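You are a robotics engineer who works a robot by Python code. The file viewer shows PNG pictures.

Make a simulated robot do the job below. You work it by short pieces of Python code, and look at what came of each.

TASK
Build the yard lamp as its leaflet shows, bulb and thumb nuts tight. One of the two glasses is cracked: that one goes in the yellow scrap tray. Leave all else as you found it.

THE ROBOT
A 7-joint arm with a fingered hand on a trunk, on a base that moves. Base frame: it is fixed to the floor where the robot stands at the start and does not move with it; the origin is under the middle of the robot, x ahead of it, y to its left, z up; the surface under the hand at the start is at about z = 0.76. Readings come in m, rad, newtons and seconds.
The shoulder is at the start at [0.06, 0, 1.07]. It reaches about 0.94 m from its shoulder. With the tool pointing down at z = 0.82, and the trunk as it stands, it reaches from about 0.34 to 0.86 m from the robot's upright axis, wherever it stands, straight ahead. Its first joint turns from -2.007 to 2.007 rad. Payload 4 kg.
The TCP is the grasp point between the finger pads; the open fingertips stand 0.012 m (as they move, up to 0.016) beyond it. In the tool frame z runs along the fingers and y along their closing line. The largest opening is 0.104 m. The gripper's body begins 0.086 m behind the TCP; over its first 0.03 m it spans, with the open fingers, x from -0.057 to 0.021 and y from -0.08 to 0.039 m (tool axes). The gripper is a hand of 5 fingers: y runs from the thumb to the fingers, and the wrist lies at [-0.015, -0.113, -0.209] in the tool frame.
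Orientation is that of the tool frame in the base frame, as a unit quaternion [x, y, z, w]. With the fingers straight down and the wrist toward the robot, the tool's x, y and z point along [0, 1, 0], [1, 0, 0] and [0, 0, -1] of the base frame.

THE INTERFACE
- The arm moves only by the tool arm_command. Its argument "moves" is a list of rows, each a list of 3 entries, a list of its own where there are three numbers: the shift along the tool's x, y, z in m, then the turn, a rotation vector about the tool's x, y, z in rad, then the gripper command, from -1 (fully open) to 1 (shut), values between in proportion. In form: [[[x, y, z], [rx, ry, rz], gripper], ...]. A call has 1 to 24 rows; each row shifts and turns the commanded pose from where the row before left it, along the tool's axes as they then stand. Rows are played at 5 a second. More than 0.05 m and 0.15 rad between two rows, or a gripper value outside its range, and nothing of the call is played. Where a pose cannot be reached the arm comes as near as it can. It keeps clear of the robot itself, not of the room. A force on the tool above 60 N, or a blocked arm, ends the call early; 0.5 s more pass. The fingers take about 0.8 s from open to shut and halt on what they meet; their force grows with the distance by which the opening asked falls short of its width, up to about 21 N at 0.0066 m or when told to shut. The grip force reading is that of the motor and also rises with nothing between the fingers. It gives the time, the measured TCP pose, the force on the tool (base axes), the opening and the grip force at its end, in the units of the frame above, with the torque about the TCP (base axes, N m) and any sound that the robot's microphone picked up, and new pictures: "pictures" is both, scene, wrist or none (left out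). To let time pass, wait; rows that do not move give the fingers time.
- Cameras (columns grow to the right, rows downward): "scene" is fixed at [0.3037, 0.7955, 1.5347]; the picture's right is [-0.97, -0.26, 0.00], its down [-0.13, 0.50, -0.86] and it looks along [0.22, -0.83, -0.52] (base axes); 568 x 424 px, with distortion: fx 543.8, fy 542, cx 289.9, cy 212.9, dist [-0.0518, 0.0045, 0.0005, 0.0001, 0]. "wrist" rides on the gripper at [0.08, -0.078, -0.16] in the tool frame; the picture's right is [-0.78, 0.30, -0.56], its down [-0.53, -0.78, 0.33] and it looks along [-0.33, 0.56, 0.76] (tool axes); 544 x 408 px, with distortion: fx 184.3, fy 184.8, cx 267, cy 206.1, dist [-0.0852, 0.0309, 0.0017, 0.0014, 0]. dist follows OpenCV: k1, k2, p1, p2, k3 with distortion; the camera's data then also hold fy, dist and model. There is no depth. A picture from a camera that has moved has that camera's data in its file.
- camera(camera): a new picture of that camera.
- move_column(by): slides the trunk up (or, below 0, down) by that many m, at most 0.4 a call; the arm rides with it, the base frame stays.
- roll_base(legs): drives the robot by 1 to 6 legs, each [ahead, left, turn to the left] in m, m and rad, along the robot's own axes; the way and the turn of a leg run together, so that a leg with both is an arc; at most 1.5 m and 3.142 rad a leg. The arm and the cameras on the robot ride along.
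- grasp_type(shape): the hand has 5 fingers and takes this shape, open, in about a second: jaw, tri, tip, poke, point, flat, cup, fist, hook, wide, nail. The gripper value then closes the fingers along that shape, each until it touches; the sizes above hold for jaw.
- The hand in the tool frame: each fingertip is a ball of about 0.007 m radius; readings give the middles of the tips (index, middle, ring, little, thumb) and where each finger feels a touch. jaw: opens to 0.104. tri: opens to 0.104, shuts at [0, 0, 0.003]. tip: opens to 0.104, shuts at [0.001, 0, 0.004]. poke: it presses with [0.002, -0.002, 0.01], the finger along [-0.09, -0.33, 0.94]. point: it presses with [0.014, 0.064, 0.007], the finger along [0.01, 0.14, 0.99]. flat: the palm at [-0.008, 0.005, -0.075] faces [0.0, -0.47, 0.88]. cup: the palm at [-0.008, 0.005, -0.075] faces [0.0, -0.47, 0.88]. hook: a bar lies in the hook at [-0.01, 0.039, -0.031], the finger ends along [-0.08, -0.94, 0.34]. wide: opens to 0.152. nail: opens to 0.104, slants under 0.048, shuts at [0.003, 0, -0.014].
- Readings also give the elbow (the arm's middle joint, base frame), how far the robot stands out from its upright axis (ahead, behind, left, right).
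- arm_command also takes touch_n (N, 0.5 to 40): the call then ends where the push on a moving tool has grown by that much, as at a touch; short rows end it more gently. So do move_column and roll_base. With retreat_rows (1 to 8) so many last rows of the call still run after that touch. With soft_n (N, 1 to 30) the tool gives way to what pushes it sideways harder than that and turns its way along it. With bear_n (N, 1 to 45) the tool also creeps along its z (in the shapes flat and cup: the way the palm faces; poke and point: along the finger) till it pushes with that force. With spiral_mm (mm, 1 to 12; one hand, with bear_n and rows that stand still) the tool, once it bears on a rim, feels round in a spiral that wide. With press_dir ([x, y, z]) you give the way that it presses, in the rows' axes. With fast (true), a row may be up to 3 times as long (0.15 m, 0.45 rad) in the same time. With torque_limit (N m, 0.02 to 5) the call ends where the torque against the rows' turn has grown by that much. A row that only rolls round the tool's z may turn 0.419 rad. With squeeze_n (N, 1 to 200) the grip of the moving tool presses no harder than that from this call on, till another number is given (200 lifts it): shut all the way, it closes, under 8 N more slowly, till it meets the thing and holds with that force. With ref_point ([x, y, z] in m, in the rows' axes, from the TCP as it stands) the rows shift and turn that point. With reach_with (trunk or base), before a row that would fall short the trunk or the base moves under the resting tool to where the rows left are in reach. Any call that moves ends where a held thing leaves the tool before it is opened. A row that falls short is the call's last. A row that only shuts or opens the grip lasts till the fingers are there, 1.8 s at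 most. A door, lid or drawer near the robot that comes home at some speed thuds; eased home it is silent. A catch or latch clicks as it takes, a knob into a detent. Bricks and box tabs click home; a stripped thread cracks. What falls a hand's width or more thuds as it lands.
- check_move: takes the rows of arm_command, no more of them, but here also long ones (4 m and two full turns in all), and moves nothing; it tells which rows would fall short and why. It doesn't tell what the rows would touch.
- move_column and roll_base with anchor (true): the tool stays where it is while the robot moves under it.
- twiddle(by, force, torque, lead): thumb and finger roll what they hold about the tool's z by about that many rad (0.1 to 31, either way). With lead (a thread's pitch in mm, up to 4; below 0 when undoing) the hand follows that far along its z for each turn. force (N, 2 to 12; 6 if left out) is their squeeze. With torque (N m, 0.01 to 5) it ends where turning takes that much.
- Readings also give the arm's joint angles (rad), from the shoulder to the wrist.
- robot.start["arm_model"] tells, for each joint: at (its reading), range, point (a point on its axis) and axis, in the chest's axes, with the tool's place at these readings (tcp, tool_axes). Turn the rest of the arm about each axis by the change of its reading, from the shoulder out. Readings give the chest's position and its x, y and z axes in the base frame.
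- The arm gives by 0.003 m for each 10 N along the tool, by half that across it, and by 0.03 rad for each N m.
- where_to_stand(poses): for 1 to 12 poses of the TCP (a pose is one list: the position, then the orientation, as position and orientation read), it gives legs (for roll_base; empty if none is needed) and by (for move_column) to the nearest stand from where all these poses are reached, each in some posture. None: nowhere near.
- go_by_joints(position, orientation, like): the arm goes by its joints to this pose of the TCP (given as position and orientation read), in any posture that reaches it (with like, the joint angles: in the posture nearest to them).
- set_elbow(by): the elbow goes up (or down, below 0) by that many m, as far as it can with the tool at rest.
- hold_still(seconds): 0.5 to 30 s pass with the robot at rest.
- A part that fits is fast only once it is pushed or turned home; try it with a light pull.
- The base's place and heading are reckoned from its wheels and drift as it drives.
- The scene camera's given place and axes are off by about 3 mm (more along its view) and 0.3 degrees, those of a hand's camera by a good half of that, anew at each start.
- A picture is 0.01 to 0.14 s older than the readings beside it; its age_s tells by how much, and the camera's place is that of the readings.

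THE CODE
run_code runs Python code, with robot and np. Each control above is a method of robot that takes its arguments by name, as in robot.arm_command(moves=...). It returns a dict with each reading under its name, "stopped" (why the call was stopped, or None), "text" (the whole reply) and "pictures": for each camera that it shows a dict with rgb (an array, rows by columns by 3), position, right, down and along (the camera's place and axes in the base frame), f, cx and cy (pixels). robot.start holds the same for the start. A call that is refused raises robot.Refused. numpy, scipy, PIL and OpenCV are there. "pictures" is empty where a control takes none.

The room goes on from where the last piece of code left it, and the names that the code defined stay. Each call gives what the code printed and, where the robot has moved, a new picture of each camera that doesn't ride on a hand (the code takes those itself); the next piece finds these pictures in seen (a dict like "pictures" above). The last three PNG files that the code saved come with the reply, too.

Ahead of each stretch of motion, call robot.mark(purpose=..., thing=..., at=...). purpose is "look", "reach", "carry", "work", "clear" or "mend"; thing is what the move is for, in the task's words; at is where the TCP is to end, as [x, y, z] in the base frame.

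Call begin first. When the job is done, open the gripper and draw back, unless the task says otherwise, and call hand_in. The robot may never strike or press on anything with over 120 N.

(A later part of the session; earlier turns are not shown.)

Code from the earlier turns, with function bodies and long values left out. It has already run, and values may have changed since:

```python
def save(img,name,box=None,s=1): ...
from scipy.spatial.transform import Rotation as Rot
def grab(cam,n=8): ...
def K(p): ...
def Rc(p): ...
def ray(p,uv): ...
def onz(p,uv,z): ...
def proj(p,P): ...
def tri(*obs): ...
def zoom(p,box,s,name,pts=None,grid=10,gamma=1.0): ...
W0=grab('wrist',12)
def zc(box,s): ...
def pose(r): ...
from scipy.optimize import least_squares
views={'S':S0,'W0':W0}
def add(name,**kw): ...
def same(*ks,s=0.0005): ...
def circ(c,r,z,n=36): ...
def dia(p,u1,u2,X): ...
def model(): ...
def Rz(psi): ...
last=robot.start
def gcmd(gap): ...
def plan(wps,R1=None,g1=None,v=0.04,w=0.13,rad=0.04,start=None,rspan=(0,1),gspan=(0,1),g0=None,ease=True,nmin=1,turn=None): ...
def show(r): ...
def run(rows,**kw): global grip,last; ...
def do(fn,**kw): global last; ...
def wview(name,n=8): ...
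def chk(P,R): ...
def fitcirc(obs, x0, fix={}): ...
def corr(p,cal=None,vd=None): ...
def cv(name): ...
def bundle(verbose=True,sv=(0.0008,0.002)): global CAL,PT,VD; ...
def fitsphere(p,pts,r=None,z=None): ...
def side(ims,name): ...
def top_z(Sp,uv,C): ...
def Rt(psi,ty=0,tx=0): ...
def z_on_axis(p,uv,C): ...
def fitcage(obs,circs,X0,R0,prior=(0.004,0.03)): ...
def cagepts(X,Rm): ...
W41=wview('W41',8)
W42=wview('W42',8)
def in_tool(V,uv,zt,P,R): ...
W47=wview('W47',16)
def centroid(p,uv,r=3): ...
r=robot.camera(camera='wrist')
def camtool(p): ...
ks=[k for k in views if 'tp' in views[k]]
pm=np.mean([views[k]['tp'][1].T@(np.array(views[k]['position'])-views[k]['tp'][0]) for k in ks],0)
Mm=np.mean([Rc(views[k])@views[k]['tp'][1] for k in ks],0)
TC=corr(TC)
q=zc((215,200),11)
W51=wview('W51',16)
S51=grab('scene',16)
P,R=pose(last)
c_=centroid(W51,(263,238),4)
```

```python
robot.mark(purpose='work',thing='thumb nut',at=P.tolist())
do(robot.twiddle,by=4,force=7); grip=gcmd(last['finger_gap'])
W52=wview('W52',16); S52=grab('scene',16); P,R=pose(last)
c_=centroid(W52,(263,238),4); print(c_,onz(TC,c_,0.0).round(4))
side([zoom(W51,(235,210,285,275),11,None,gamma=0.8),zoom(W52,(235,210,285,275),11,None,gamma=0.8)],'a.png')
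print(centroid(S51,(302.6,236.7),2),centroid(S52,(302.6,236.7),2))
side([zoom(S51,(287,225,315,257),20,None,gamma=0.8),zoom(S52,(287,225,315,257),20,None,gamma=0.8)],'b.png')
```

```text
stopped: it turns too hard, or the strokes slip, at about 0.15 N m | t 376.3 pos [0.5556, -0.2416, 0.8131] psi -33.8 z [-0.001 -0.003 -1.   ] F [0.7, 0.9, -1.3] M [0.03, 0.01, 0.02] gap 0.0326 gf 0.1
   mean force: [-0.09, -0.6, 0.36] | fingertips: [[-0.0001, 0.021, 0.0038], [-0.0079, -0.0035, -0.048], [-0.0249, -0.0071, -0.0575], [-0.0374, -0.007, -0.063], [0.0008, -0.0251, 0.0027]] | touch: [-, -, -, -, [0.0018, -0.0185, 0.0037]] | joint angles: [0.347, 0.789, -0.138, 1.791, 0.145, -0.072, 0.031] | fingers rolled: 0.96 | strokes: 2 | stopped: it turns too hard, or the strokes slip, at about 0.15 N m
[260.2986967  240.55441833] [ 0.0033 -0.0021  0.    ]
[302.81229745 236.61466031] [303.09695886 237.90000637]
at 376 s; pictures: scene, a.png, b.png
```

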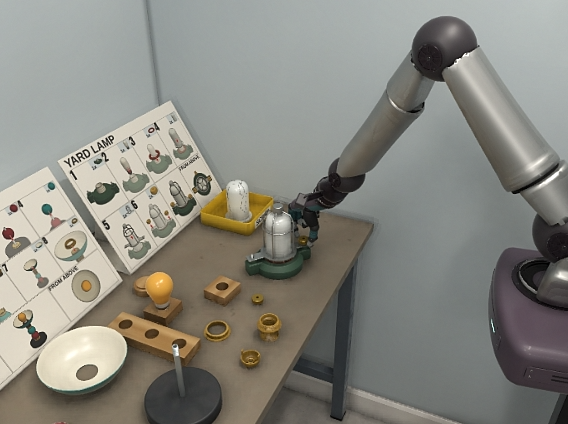

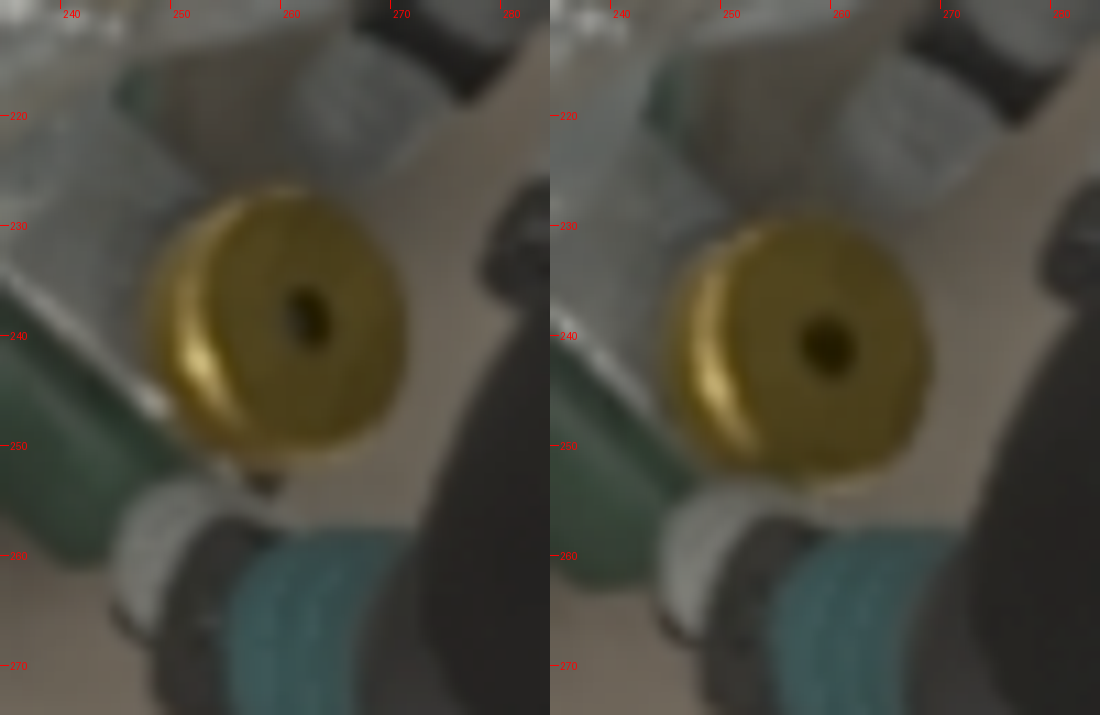

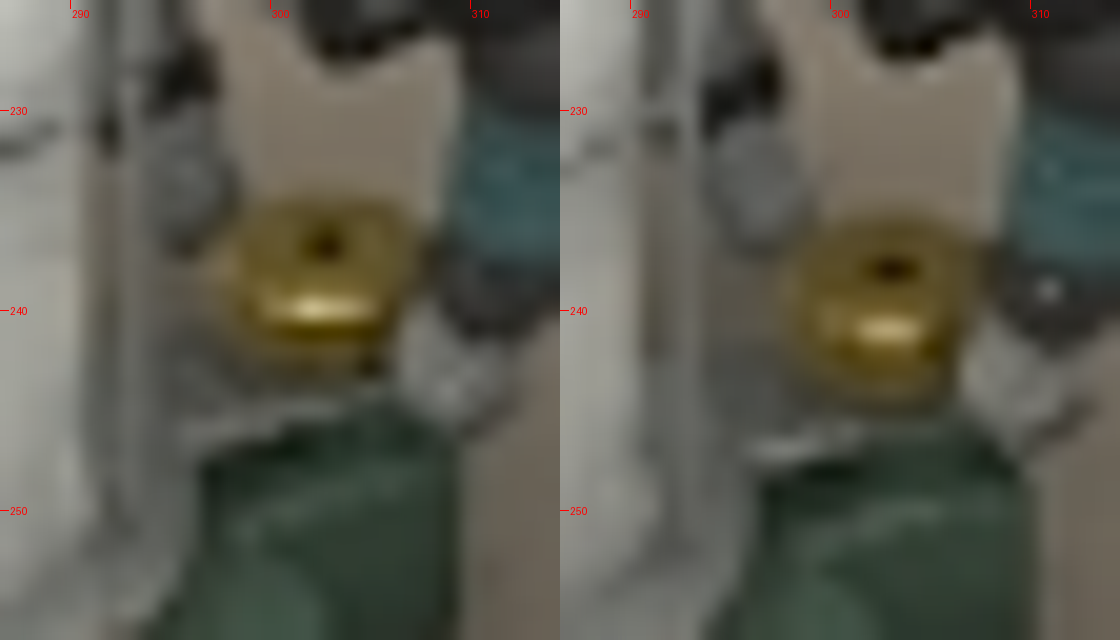

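```python
run([[[0.0018,-0.0035,-0.0005],[0,0,0],gcmd(0.034)],[[0,0,0],[0,0,0],gcmd(0.034)],[[0,0,0],[0,0,0],1.0],[[0,0,0],[0,0,0],1.0],[[0,0,0],[0,0,0],1.0]],squeeze_n=17)
W53=wview('W53',12); S53=grab('scene',12)
c_=centroid(W53,(263,238),4); print(c_,onz(TC,c_,0.0).round(4))
zoom(W53,(235,210,285,275),11,'a.png',gamma=0.8)
```

```text
stopped: None | t 379.4 pos [0.5524, -0.2381, 0.8155] psi -33.9 z [-0.003  0.001 -1.   ] F [-1.9, -2.5, -0.4] M [-0.01, 0.0, 0.01] gap 0.0217 gf 17.2
   mean force: [-0.38, -0.65, 0.04] | fingertips: [[0.0026, 0.0147, 0.0031], [-0.0078, -0.0029, -0.0586], [-0.0245, -0.0063, -0.065], [-0.0363, -0.0062, -0.0697], [-0.0002, -0.0204, 0.003]] | touch: [[0.0, 0.0107, 0.0035], -, -, -, [0.0011, -0.0154, 0.003]] | joint angles: [0.332, 0.78, -0.147, 1.803, 0.15, -0.075, 0.035] | joints allow a turn about the tool's z of: [3.142, -3.491]
[262.09852319 239.20339184] [0.0019 0.0003 0.    ]
at 379 s; pictures: scene, a.png
```

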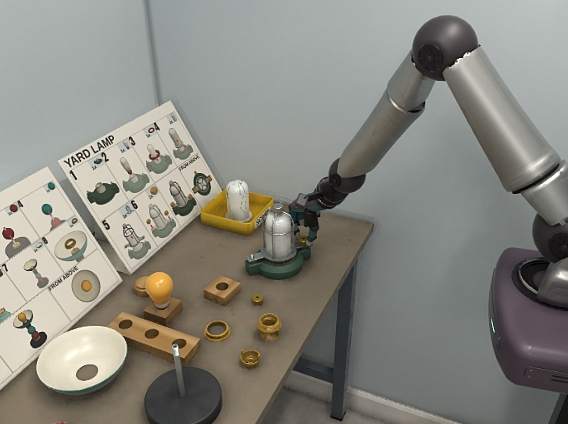

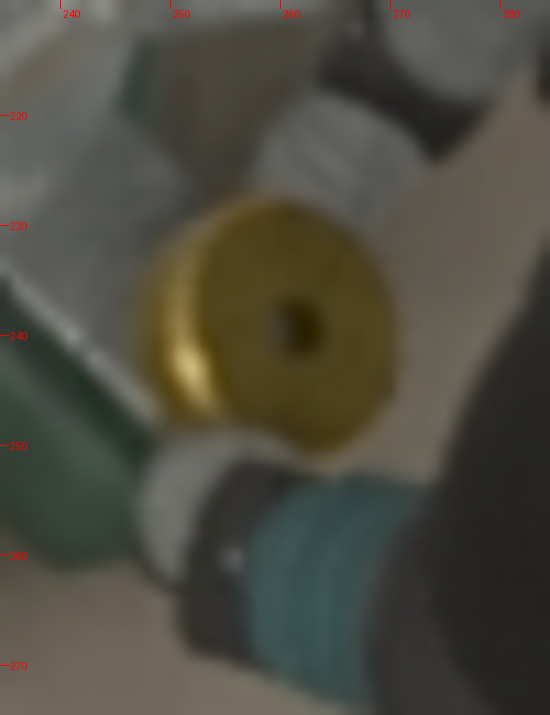

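```python
run([[[0,0,0],[0,0,0.02],1.0]]*15,torque_limit=0.18,ref_point=[0,-0.0023,0])
W54=wview('W54',12); S54=grab('scene',12)
c_=centroid(W54,(263,238),4); print(c_,onz(TC,c_,0.0).round(4))
side([zoom(W53,(235,210,285,275),11,None,gamma=0.8),zoom(W54,(235,210,285,275),11,None,gamma=0.8)],'a.png')
side([zoom(S53,(240,200,320,285),7,None),zoom(S54,(240,200,320,285),7,None)],'b.png')
```

```text
stopped: stopped in row 15: the torque grew by the amount asked; the commanded pose is now the measured one | t 384.6 pos [0.5531, -0.2387, 0.8156] psi -50.5 z [-0.003  0.001 -1.   ] F [-0.7, -0.2, -0.2] M [-0.01, -0.02, 0.17] gap 0.0214 gf 16.6
   fingertips: [[0.0026, 0.0147, 0.0031], [-0.0077, -0.0024, -0.0579], [-0.0256, -0.0044, -0.0651], [-0.0367, -0.0062, -0.0712], [0.001, -0.0204, 0.0016]] | touch: [[0.0021, 0.011, 0.0027], -, -, -, [0.0014, -0.0147, 0.002]] | joint angles: [-0.023, 0.864, -0.52, 1.782, 0.41, 0.03, 0.248] | joints allow a turn about the tool's z of: [2.793, -3.84] | stopped in row 15: the torque grew by the amount asked; the commanded pose is now the measured one
[261.74332148 239.07122097] [0.0023 0.0002 0.    ]
at 385 s; pictures: scene, a.png, b.png
```

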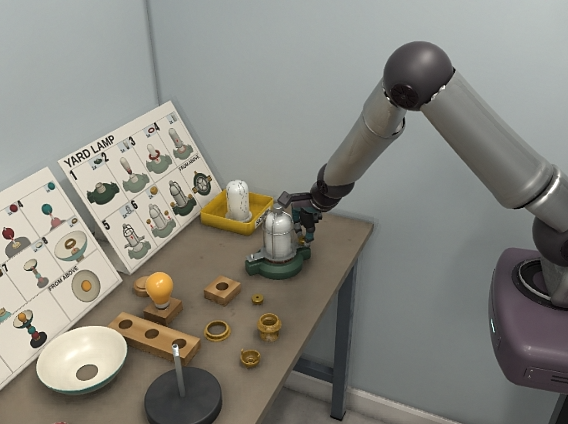

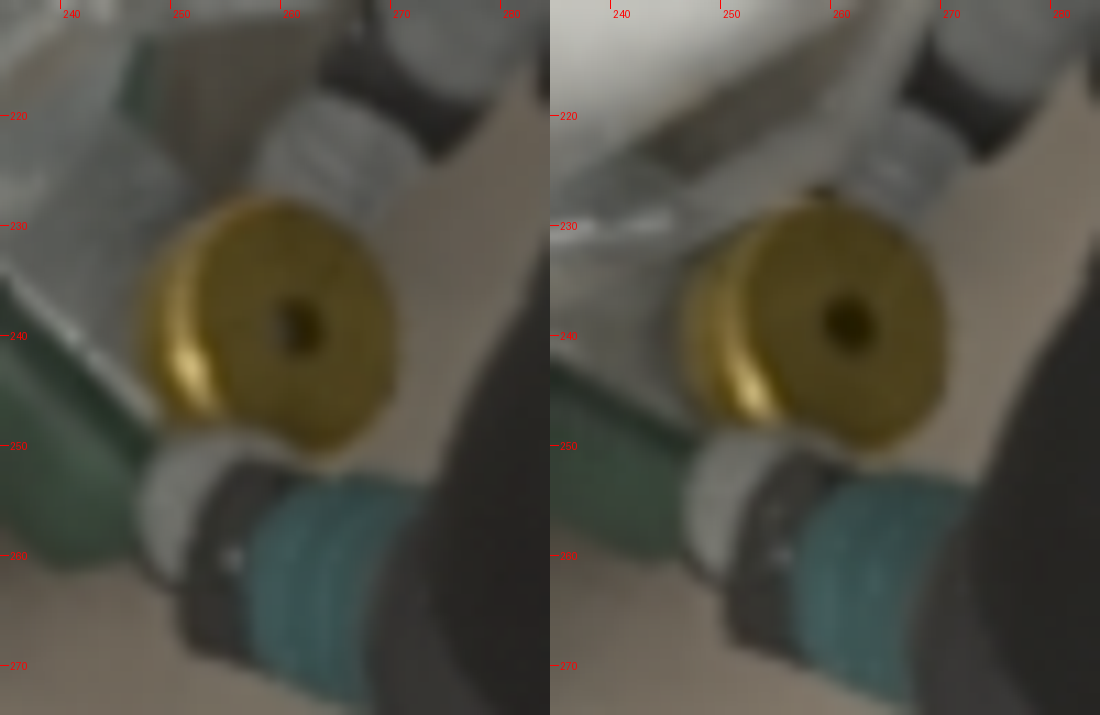

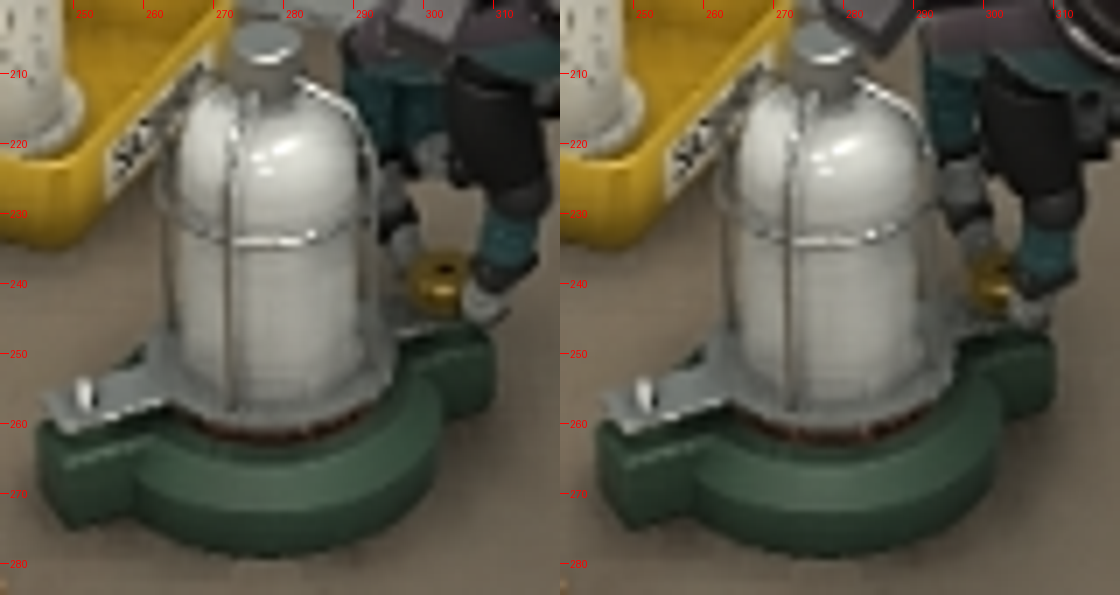

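```python
run([[[0,0,0],[0,0,0.02],1.0]]*13,torque_limit=0.09,ref_point=[0.0005,-0.002,0],squeeze_n=21)
W55=wview('W55',12); S55=grab('scene',12)
c_=centroid(W55,(263,238),4); print(c_,onz(TC,c_,0.0).round(4))
side([zoom(W54,(235,210,285,275),11,None,gamma=0.8),zoom(W55,(235,210,285,275),11,None,gamma=0.8)],'a.png')
side([zoom(S54,(240,200,320,285),7,None),zoom(S55,(240,200,320,285),7,None)],'b.png')
```

```text
stopped: stopped in row 11: the held thing left the tool; the commanded pose is now the measured one | t 387.6 pos [0.5572, -0.2372, 0.8158] psi -61.0 z [ 0.008  0.    -1.   ] F [6.1, 1.4, 2.9] M [0.02, 0.02, -0.03] gap 0.0088 gf 0.1
   fingertips: [[-0.0003, 0.0139, 0.0038], [-0.0082, -0.0044, -0.0476], [-0.025, -0.0073, -0.056], [-0.0356, -0.0078, -0.0627], [0.0067, -0.0023, 0.0007]] | touch: [-, -, -, -, [0.0004, -0.0074, -0.001]] | joint angles: [-0.211, 0.969, -0.737, 1.735, 0.527, 0.164, 0.438] | joints allow a turn about the tool's z of: [2.618, -4.014] | stopped in row 11: the held thing left the tool; the commanded pose is now the measured one
[265.88407358 239.80013169] [-0.0026  0.002  -0.    ]
at 388 s; pictures: scene, a.png, b.png
```

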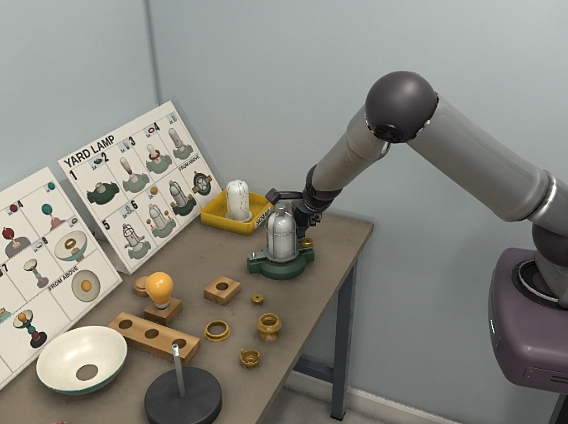

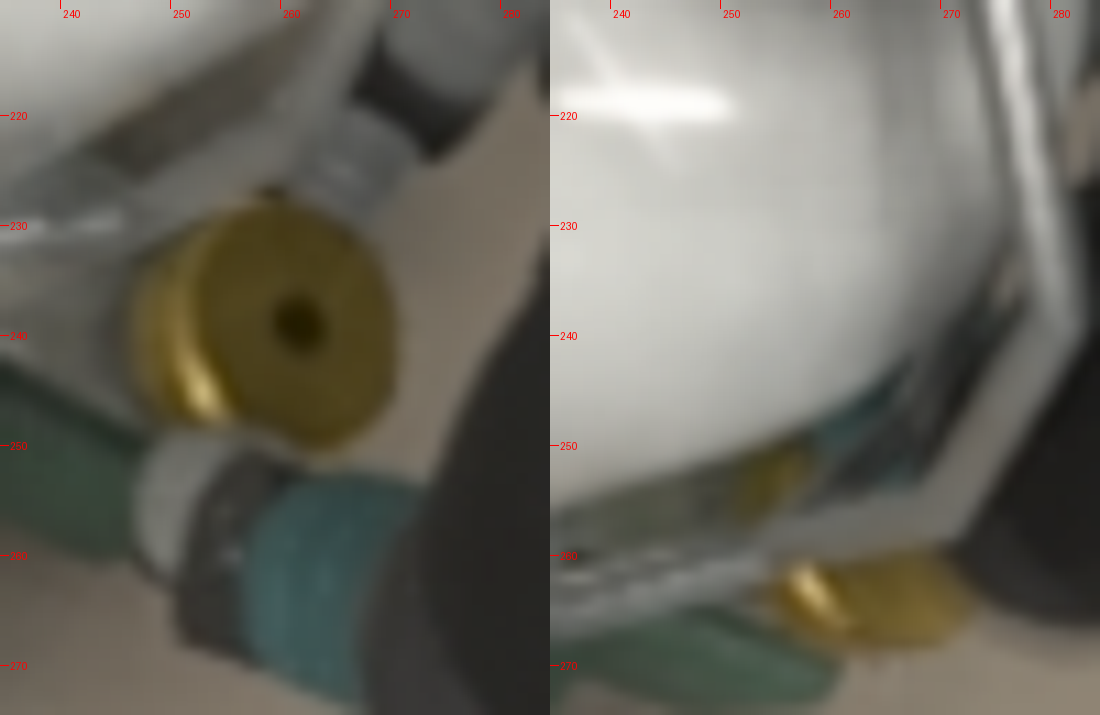

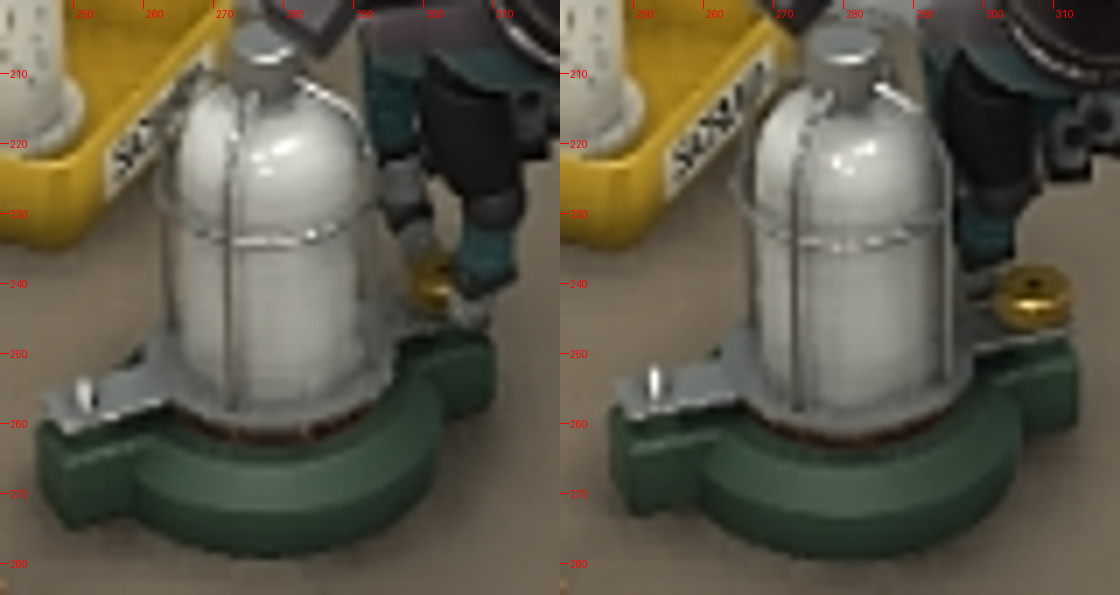

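```python
P,R=pose(last); grip=gcmd(0.009)
robot.mark(purpose='clear',thing='thumb nut',at=[0.545,-0.245,0.88])
run(plan([P+[0.001,0,0.016]],R,v=0.005,ease=False,g0=gcmd(0.009)))
N1=PT['nut1'].copy(); RN=Rz(0)
robot.mark(purpose='reach',thing='thumb nut',at=[N1[0],N1[1],0.774])
tgt=np.r_[N1[:2],0.802]-RN@np.array([0.002,0.0015,0])
run(plan([[0.54,-0.25,0.88],[0.535,-0.21,0.955],[tgt[0],tgt[1]-0.01,0.94],[tgt[0],tgt[1],0.86],tgt],RN,g1=gcmd(0.042),v=0.038,rad=0.04,rspan=(0.2,0.75),gspan=(0.3,0.8))); print(tgt)
W56=wview('W56',12); S56=grab('scene',12); P,R=pose(last)
c_=centroid(W56,proj(corr(W56),N1)[0],4); print(c_,onz(corr(W56),c_,0.7733))
zoom(W56,(170,170,400,408),5,'a.png',gamma=0.8)
zoom(S56,(200,180,330,320),8,'b.png')
```

```text
stopped: None | t 389.3 pos [0.5551, -0.2371, 0.8296] psi -61.1 z [ 0.001  0.002 -1.   ] F [1.8, -0.8, 3.2] M [0.02, 0.03, -0.02] gap 0.0107 gf 0.1
   fingertips: [[0.0011, 0.0122, 0.0037], [-0.0083, -0.0034, -0.0469], [-0.0249, -0.0072, -0.0556], [-0.0356, -0.0078, -0.0627], [-0.0052, -0.0185, 0.0046]] | touch: [-, -, -, -, [-0.0029, -0.023, 0.013]] | joint angles: [-0.225, 0.942, -0.761, 1.742, 0.515, 0.194, 0.435] | joints allow a turn about the tool's z of: [2.618, -4.014]
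stopped: None | t 393.2 pos [0.6112, -0.0544, 0.8023] psi -0.2 z [ 0.003 -0.006 -1.   ] F [-0.2, 0.7, 0.1] M [-0.02, 0.01, 0.02] gap 0.0414 gf 0.0
   fingertips: [[-0.0006, 0.0281, 0.0042], [-0.0083, -0.0034, -0.0469], [-0.0249, -0.0072, -0.0556], [-0.0356, -0.0078, -0.0627], [-0.0002, -0.0276, 0.0028]] | joint angles: [0.326, 0.834, 0.218, 1.765, 0.307, -0.089, -0.546] | joints allow a turn about the tool's z of: [3.316, -3.142]
[ 0.60899509 -0.05296376  0.802     ]
[246.24849123 244.53013373] [ 0.6097745  -0.05155227  0.7733    ]
at 393 s; pictures: scene, a.png, b.png
```

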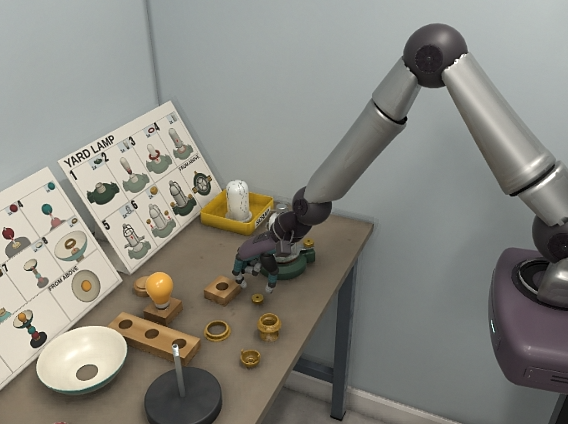

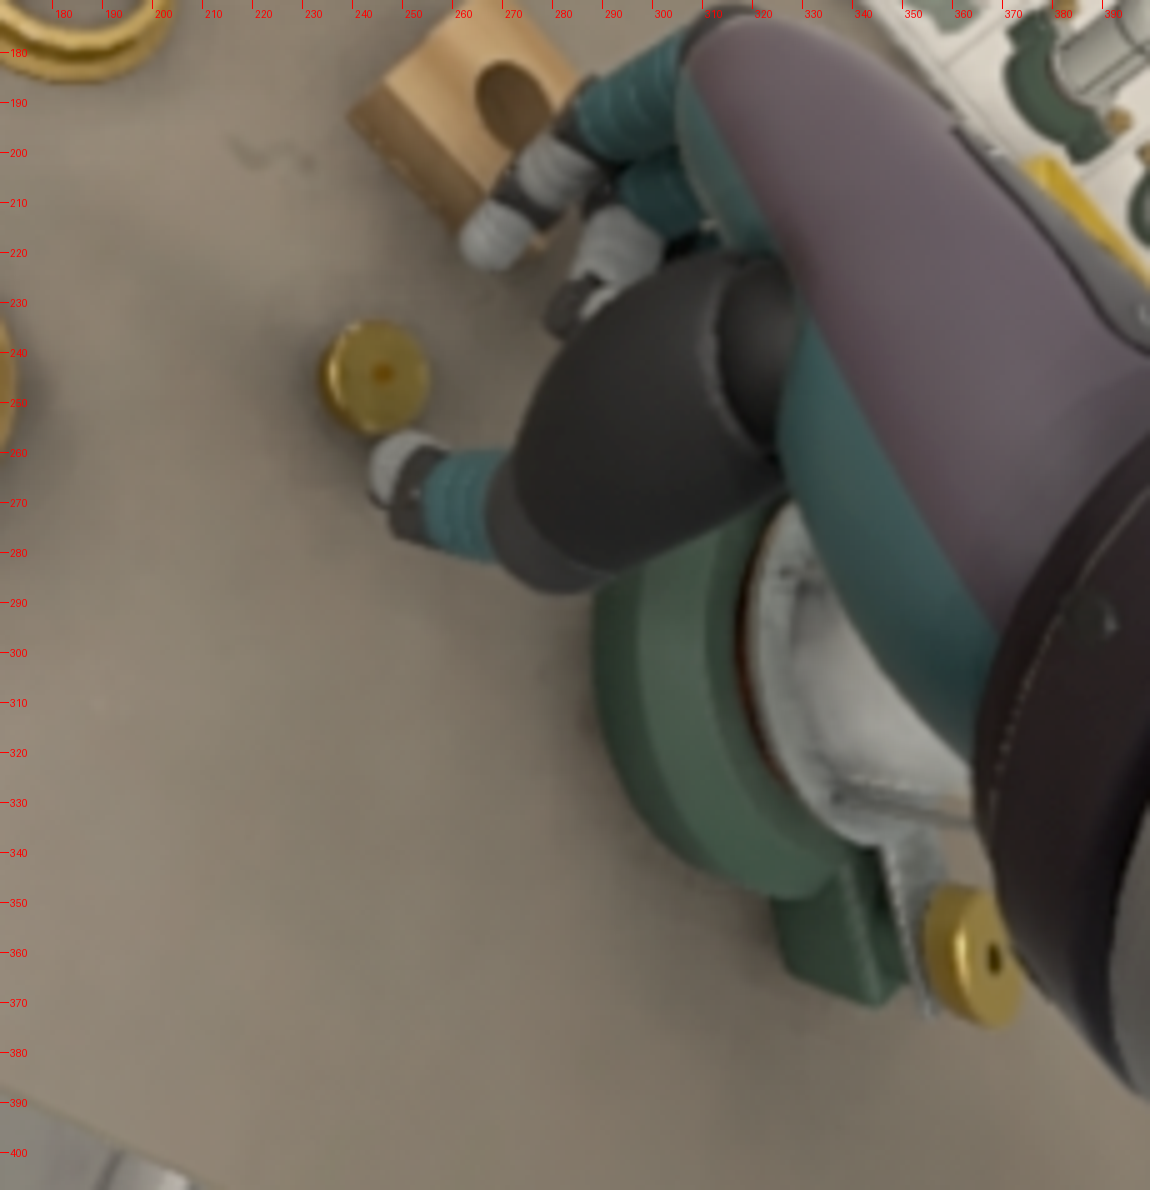

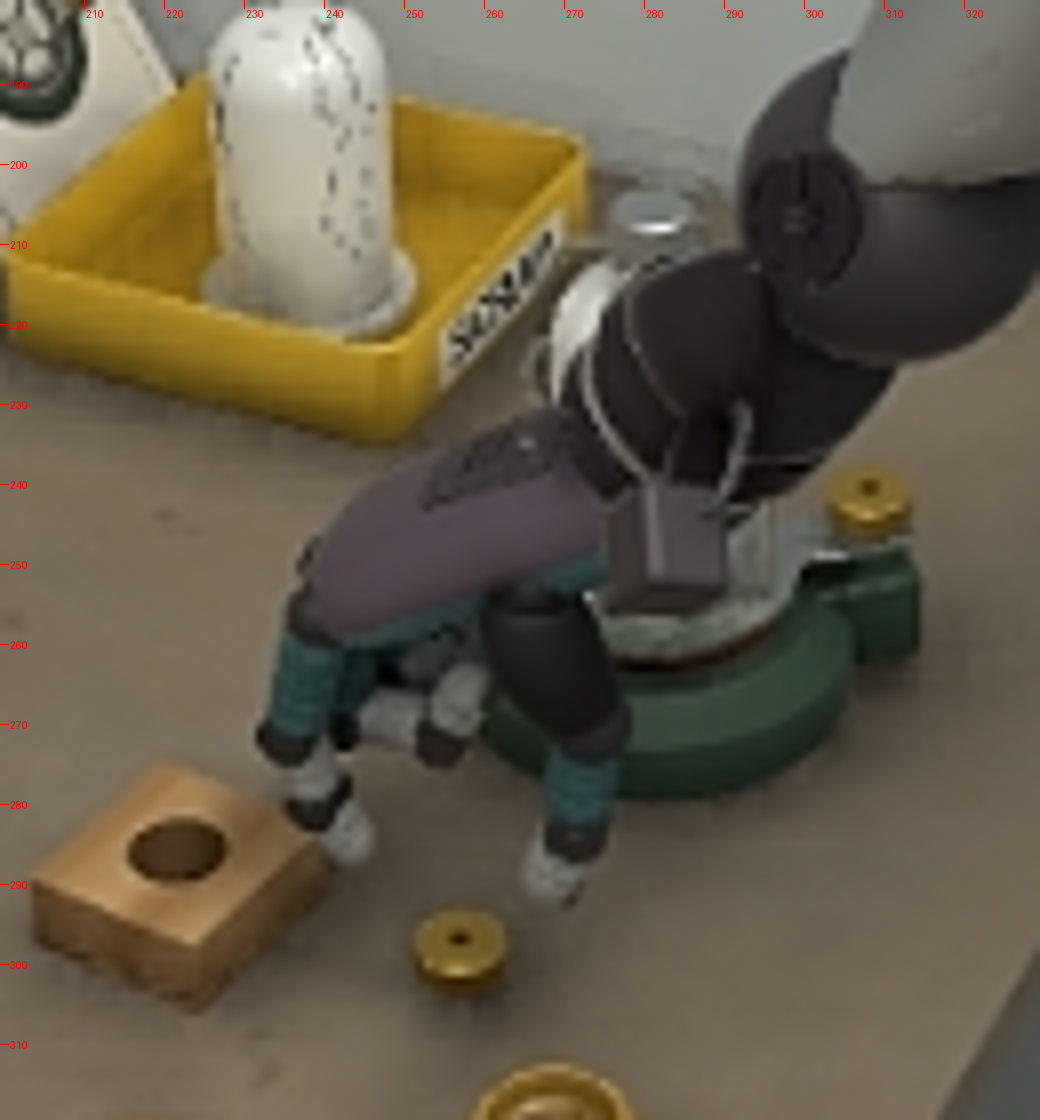

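```python
V=corr(W56); S=cv('S'); q=zc((170,170),5); qs=zc((200,180),8)
n2=tri((V,centroid(W56,q(994,958),3)),(S,centroid(S56,qs(869,487),2))); print(n2)
n1=tri((V,c_),(S,centroid(S56,qs(460,938),2))); print(n1)
n2=n2[0]
pts=np.vstack([circ(n2,.0133,n2[2]-.001,24),circ(n2,.0133,n2[2]-.008,24),circ(n2,.008,n2[2]-.0113,16)])
side([zoom(W56,(335,332,380,382),14,None,gamma=0.7),zoom(W56,(335,332,380,382),14,None,gamma=0.7,pts=proj(V,pts))],'a.png')
print('lug corner',tri((V,q(880,845)),(S,qs(803,565))),'lug outer corner',onz(V,q(928,1016),0.802), 'block top corner',onz(V,q(880,1003),0.789))
side([zoom(S56,(294,232,322,262),20,None,gamma=0.8),zoom(S56,(243,288,271,318),20,None,gamma=0.8)],'b.png')
```

```text
(array([ 0.5399, -0.2222,  0.8195]), [0.0, 0.0])
(array([ 0.6109, -0.0524,  0.7712]), [0.0003, 0.0003])
lug corner (array([ 0.5547, -0.2031,  0.8024]), [0.0002, 0.0002]) lug outer corner [ 0.52537223 -0.22509751  0.802     ] block top corner [ 0.52425105 -0.22589923  0.789     ]
at 393 s; pictures: a.png, b.png
```

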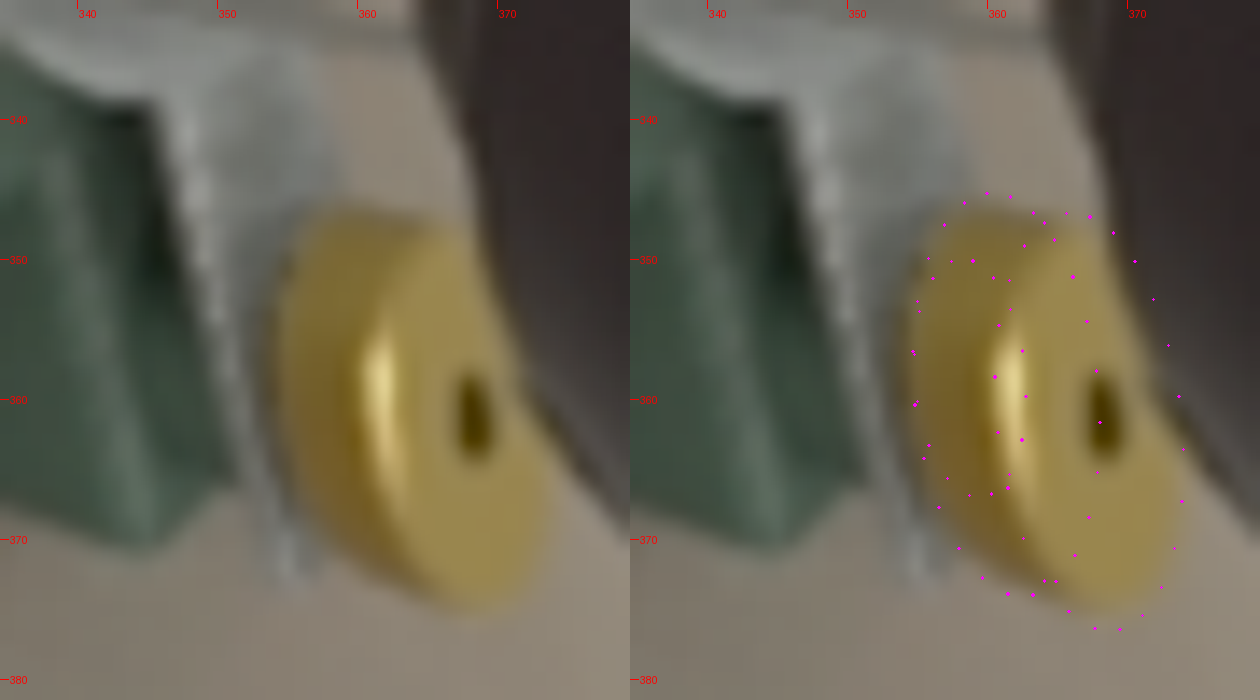

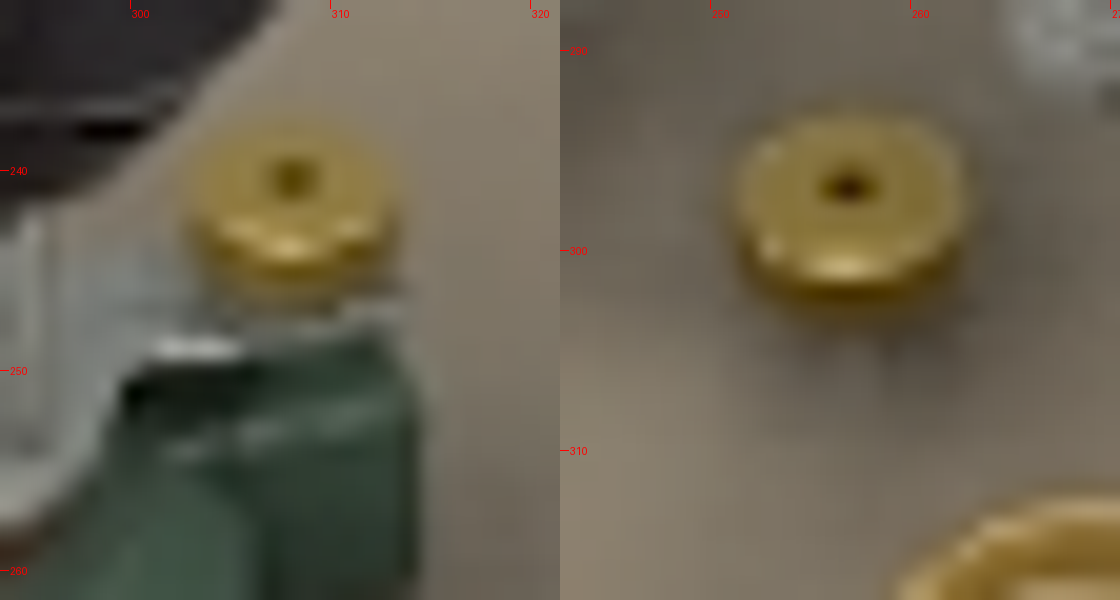

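```python
q=zc((335,332),14)
e1=onz(V,q(186,135),0.802); e2=onz(V,q(290,560),0.802); t=(e1-e2)/np.linalg.norm(e1-e2); n=np.array([t[1],-t[0],0]); print(e1,e2,np.degrees(np.arctan2(t[1],t[0])))
print('far edge of lug',(onz(V,q(358,190),0.802)-e1)@n)
for z in (0.812,0.814,0.816,0.818,0.82): 
    X=onz(V,q(473,418),z); print(z,X.round(4),'from near edge',round((X-e1)@n,4),'from lug end',round((X-e2)@t,4))
for z in (0.802,0.804,0.806,0.808,0.81): print('bottom rim',z,round((onz(V,q(272,400),z)-e1)@n,4))
# the same nut shape on the table
zoom(W56,(228,228,262,262),22,'a.png',gamma=0.7,pts=proj(V,np.vstack([circ(onz(V,c_,0.7733),.0133,z,24) for z in (0.7725,0.762)])))
```

```text
[ 0.55310348 -0.20869538  0.802     ] [ 0.52649077 -0.22528087  0.802     ] 31.931852210279153
far edge of lug 0.022359814331541324
0.812 [ 0.5403 -0.2351  0.812 ] from near edge 0.0156 from lug end 0.0065
0.814 [ 0.5402 -0.2316  0.814 ] from near edge 0.0126 from lug end 0.0082
0.816 [ 0.54   -0.2282  0.816 ] from near edge 0.0096 from lug end 0.01
0.818 [ 0.5399 -0.2247  0.818 ] from near edge 0.0066 from lug end 0.0117
0.82 [ 0.5398 -0.2212  0.82  ] from near edge 0.0036 from lug end 0.0135
bottom rim 0.802 0.0029
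bottom rim 0.804 0.0002
bottom rim 0.806 -0.0024
bottom rim 0.808 -0.0051
bottom rim 0.81 -0.0077
at 393 s; pictures: a.png
```

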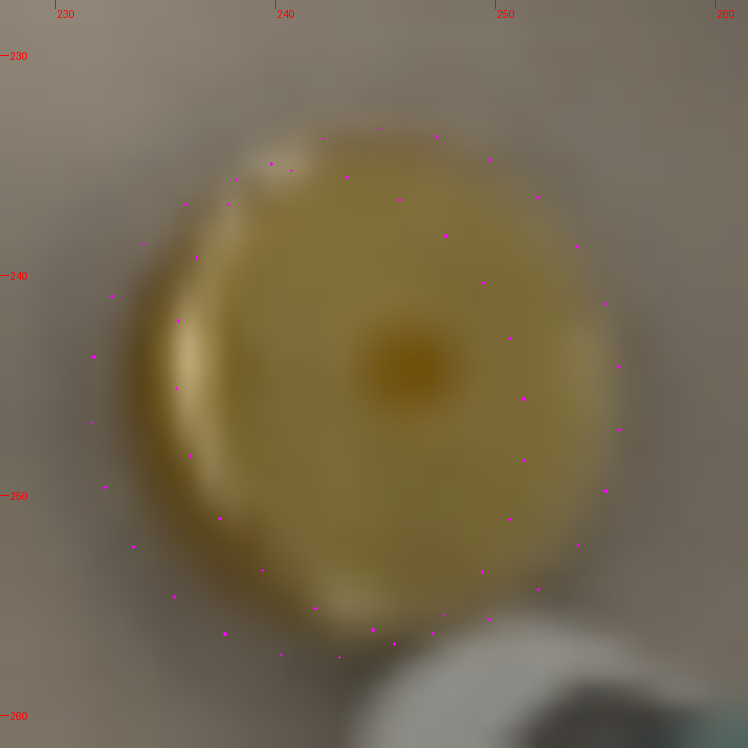

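```python
nt=onz(TC,c_,0.029); print(nt)
P,R=pose(last)
dv=R@np.array([nt[0]-0.0018,nt[1]-0.0018,0]); tgt=np.r_[(P+dv)[:2],0.7738]
run(plan([[tgt[0],tgt[1],0.79],tgt],RN,g1=gcmd(0.037),v=0.01)); print(tgt)
W57=wview('W57',12); S57=grab('scene',8); P,R=pose(last)
c_=centroid(W57,(263,238),5); print(c_,onz(TC,c_,P[2]-0.7733).round(4))
side([zoom(W41,(235,210,285,275),11,None,gamma=0.8),zoom(W57,(235,210,285,275),11,None,gamma=0.8)],'a.png')
zoom(S57,(230,270,285,315),16,'b.png')
```

```text
[ 0.00462329 -0.00175661  0.029     ]
stopped: None | t 394.5 pos [0.6051, -0.0503, 0.775] psi 0.2 z [-0.     0.003 -1.   ] F [0.7, 0.6, 0.2] M [-0.01, -0.01, 0.01] gap 0.0393 gf 0.0
   fingertips: [[0.0001, 0.0261, 0.0039], [-0.0083, -0.0034, -0.0469], [-0.0249, -0.0072, -0.0556], [-0.0356, -0.0078, -0.0627], [-0.0001, -0.0276, 0.0034]] | joint angles: [0.353, 0.904, 0.255, 1.763, 0.278, -0.145, -0.548] | joints allow a turn about the tool's z of: [0.524, -3.316]
[ 0.60765143 -0.05156673  0.7738    ]
[264.15151885 238.26072274] [-0.0009  0.0033  0.0017]
at 394 s; pictures: scene, a.png, b.png
```

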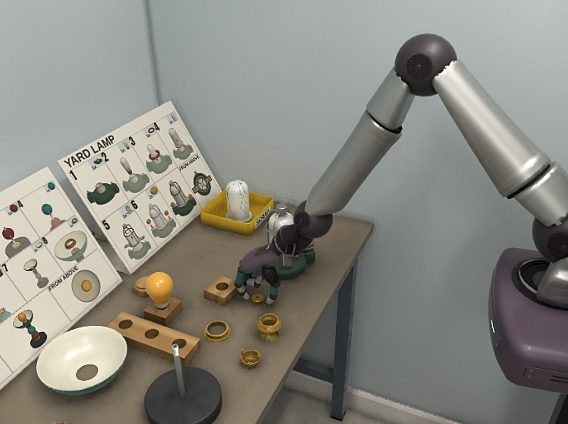

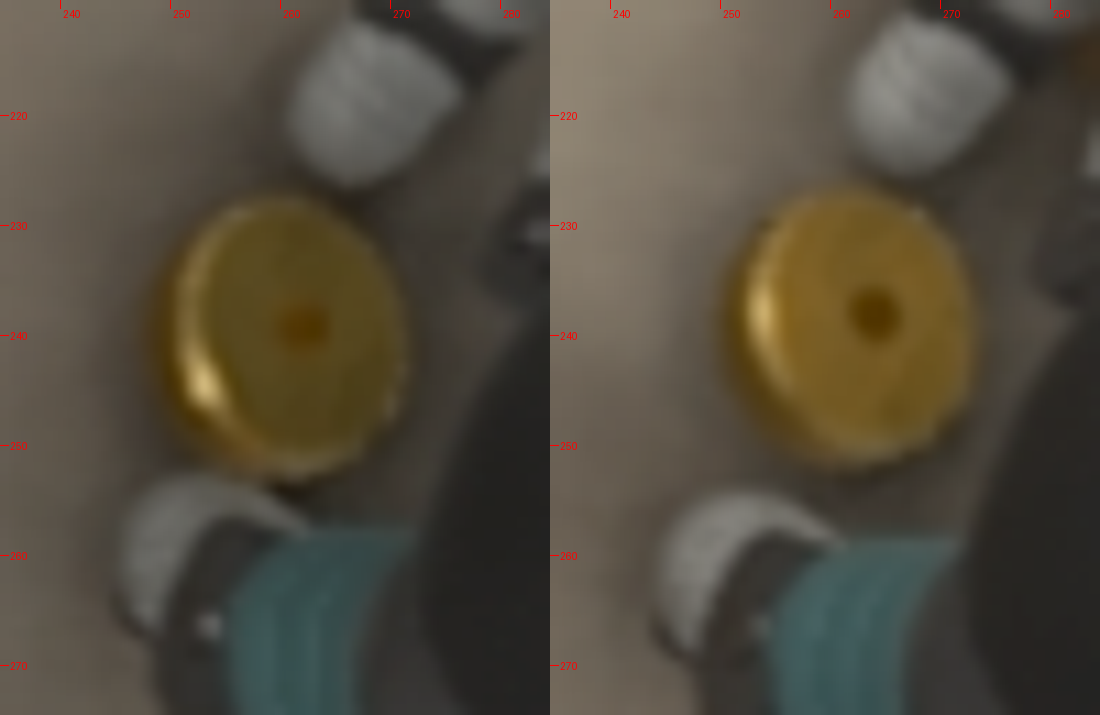

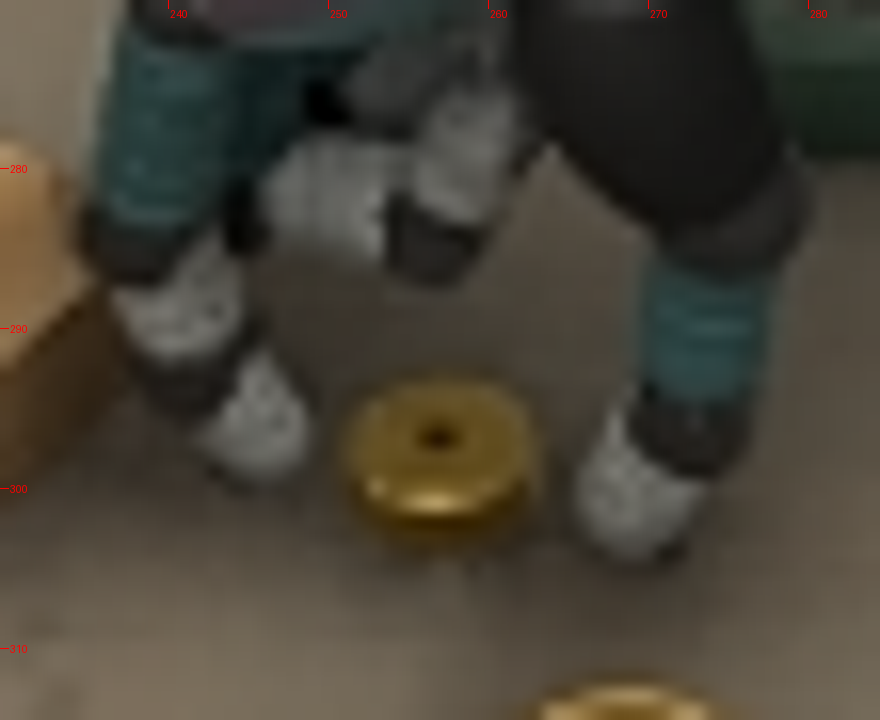

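```python
run([[[-0.0024,0.0015,0.0012],[0,0,0],gcmd(0.035)],[[0,0,0],[0,0,0],gcmd(0.035)],[[0,0,0],[0,0,0],1.0],[[0,0,0],[0,0,0],1.0]],squeeze_n=8)
W58=wview('W58',12); P,R=pose(last)
c_=centroid(W58,(263,238),5); print(c_,onz(TC,c_,0.0).round(4))
side([zoom(W42,(235,210,285,275),11,None,gamma=0.8),zoom(W58,(235,210,285,275),11,None,gamma=0.8)],'a.png')
S=cv('S'); s1=onz(S,zc((240,200),7)(95,392),0.802); s2=onz(S,centroid(S56,zc((200,180),8)(869,487),2),0.815); print(s1,s2,np.linalg.norm((s1-s2)[:2]),np.degrees(np.arctan2(*(s1-s2)[1::-1])))
for ps in (125,140):
    RS=Rz(ps)
    rows=plan([[P[0],P[1],0.84],[0.625,-0.075,0.885],[0.665,-0.125,0.88],[s1[0],s1[1],0.85]],RS,v=0.03,w=0.13,rad=0.04,rspan=(0.12,0.85),turn=1)
    print(len(rows),robot.check_move(moves=rows[:24])['text'])
```

```text
stopped: None | t 396.4 pos [0.6088, -0.0521, 0.7727] psi 0.2 z [-0.     0.003 -1.   ] F [-0.5, -0.2, 0.2] M [0.0, 0.02, 0.02] gap 0.0247 gf 7.6
   mean force: [-0.05, 0.01, 0.09] | fingertips: [[0.001, 0.0179, 0.0033], [-0.0078, -0.0044, -0.0526], [-0.0254, -0.0068, -0.0597], [-0.0355, -0.0071, -0.0664], [-0.0001, -0.018, 0.0031]] | touch: [[0.0007, 0.0125, 0.003], -, -, -, [0.0007, -0.0124, 0.0026]] | joint angles: [0.358, 0.913, 0.257, 1.756, 0.274, -0.145, -0.55] | joints allow a turn about the tool's z of: [0.524, -3.142]
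[263.46200001 237.66883669] [0.001  0.0026 0.    ]
[ 0.65310742 -0.15445602  0.802     ] [ 0.54131274 -0.22860247  0.815     ] 0.13414822590588202 33.553838722782054
25 would fall short: row 20, 21 (row 20: joint 6 at its end (1 is at the shoulder); short by 0.004 m and 0.052 rad; no clear posture reaches the last pose from here; it does with the base 0.1 m ahead and 0.0 to the left; it does with the tool turned by [-0.436, -0.297, 0.0] rad about the base axes; with reach_with the robot looks for a place from which the rows are in reach)
fingertips at the last pose, as now bent (base frame): [[0.642, -0.14, 0.849], [0.662, -0.153, 0.904], [0.677, -0.146, 0.912], [0.686, -0.14, 0.918], [0.663, -0.169, 0.849]]
28 would fall short: row 21, 22, 23 (row 21: joint 6 at its end (1 is at the shoulder); short by 0.004 m and 0.052 rad; no clear posture reaches the last pose from here; it does with the base 0.1 m ahead and 0.0 to the left; it does with the tool turned by [-0.332, -0.401, 0.0] rad about the base axes; with reach_with the robot looks for a place from which the rows are in reach)
fingertips at the last pose, as now bent (base frame): [[0.644, -0.129, 0.863], [0.667, -0.137, 0.918], [0.68, -0.125, 0.926], [0.687, -0.117, 0.932], [0.673, -0.152, 0.863]]
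at 396 s; pictures: scene, a.png
```

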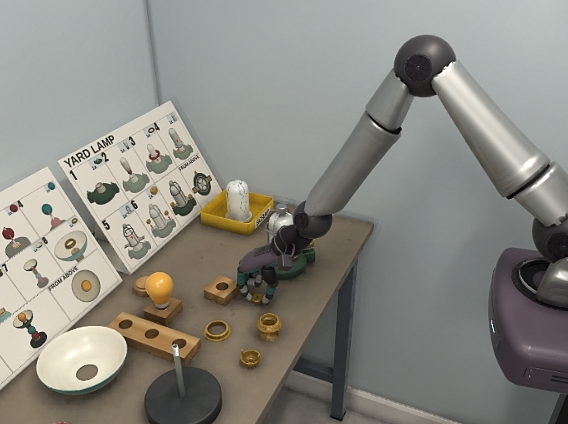

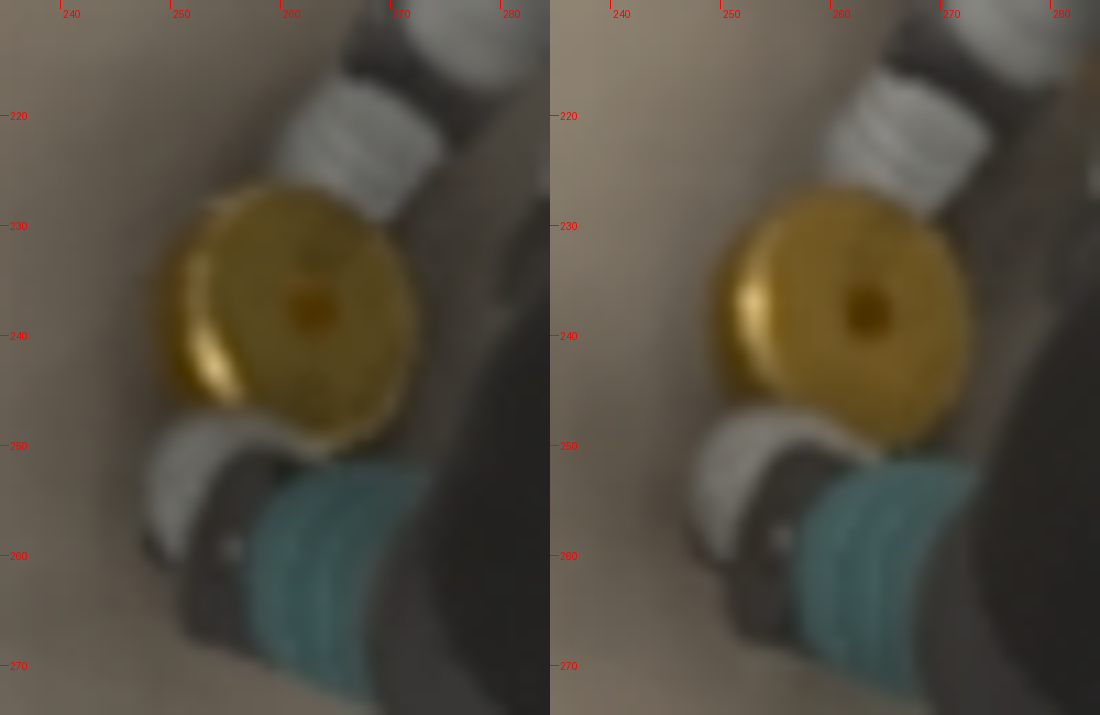

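```python
def pq(P,R): return list(map(float,P))+Rot.from_matrix(R).as_quat().tolist()
ST1=np.array([0.652,-0.155])
poses=[pq([*ST1,0.86],Rz(128)),pq([*ST1,0.815],Rz(112)),pq([*ST1,0.815],Rz(142)),pq([0.61,-0.13,0.815],Rz(160)),pq([0.66,-0.10,0.90],Rz(150))]
print(robot.where_to_stand(poses=poses)['text'])
# own kinematics, to see the margins
am=robot.start['arm_model']; q0=np.array(am['at']); pts_=np.array(am['point']); axs=np.array(am['axis']); lim=np.array(am['range'])
T0p=np.array(am['tcp']); T0R=np.array(am['tool_axes']).T
def fk(qv):
    Rm=np.eye(3); t=np.zeros(3); js=[]
    for k in range(7):
        js.append(Rm@pts_[k]+t)
        Rk=Rot.from_rotvec(axs[k]*(qv[k]-q0[k])).as_matrix(); t=t+Rm@(pts_[k]-Rk@pts_[k]); Rm=Rm@Rk
    return Rm@T0p+t,Rm@T0R,js
print(fk(np.array(last['joint angles']))[0]+last['chest position'],last['position'])
def ik(P,R,chest,qi):
    def res(qv):
        p,Rm,_=fk(qv); return np.r_[(p+chest-P)*100,Rot.from_matrix(Rm@R.T).as_rotvec()*30,(qv-qi)*0.02]
    s=least_squares(res,np.clip(qi,lim[:,0]+.01,lim[:,1]-.01),bounds=(lim[:,0],lim[:,1])); return s.x,np.linalg.norm(s.fun[:6])
for dx,dy,dz in ((0.1,0,0),(0.13,0,0),(0.13,0,0.08),(0.15,0,0.05),(0.15,0,0.1)):
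    ch=np.array([dx,dy,1.07+dz]); qv=np.array(last['joint angles'])
    for ps in range(0,131,10): qv,e=ik(np.r_[ST1,0.815],Rz(ps),ch,qv)
    print(dx,dz,qv.round(2),round(e,3),'elbow',(fk(qv)[2][3]+ch).round(3))
```

```text
legs: [[0.15, -0.075, 0.0]]
by: 0.0
[ 0.6078142  -0.05141759  0.7736269 ] [0.6088, -0.0521, 0.7727]
0.1 0 [ 0.76  1.36  0.94  0.94 -0.52  1.66 -2.32] 0.0 elbow [ 0.407 -0.235  1.143]
0.13 0 [ 0.86  1.34  1.    1.1  -0.56  1.61 -2.28] 0.0 elbow [ 0.411 -0.258  1.151]
0.13 0.08 [ 0.84  1.5   1.    1.04 -0.68  1.54 -2.31] 0.0 elbow [ 0.421 -0.26   1.174]
0.15 0.05 [ 0.91  1.43  1.03  1.17 -0.67  1.54 -2.26] 0.0 elbow [ 0.42  -0.274  1.169]
0.15 0.1 [ 0.9   1.54  1.02  1.11 -0.74  1.5  -2.28] 0.0 elbow [ 0.427 -0.273  1.182]
at 396 s; pictures: scene
```

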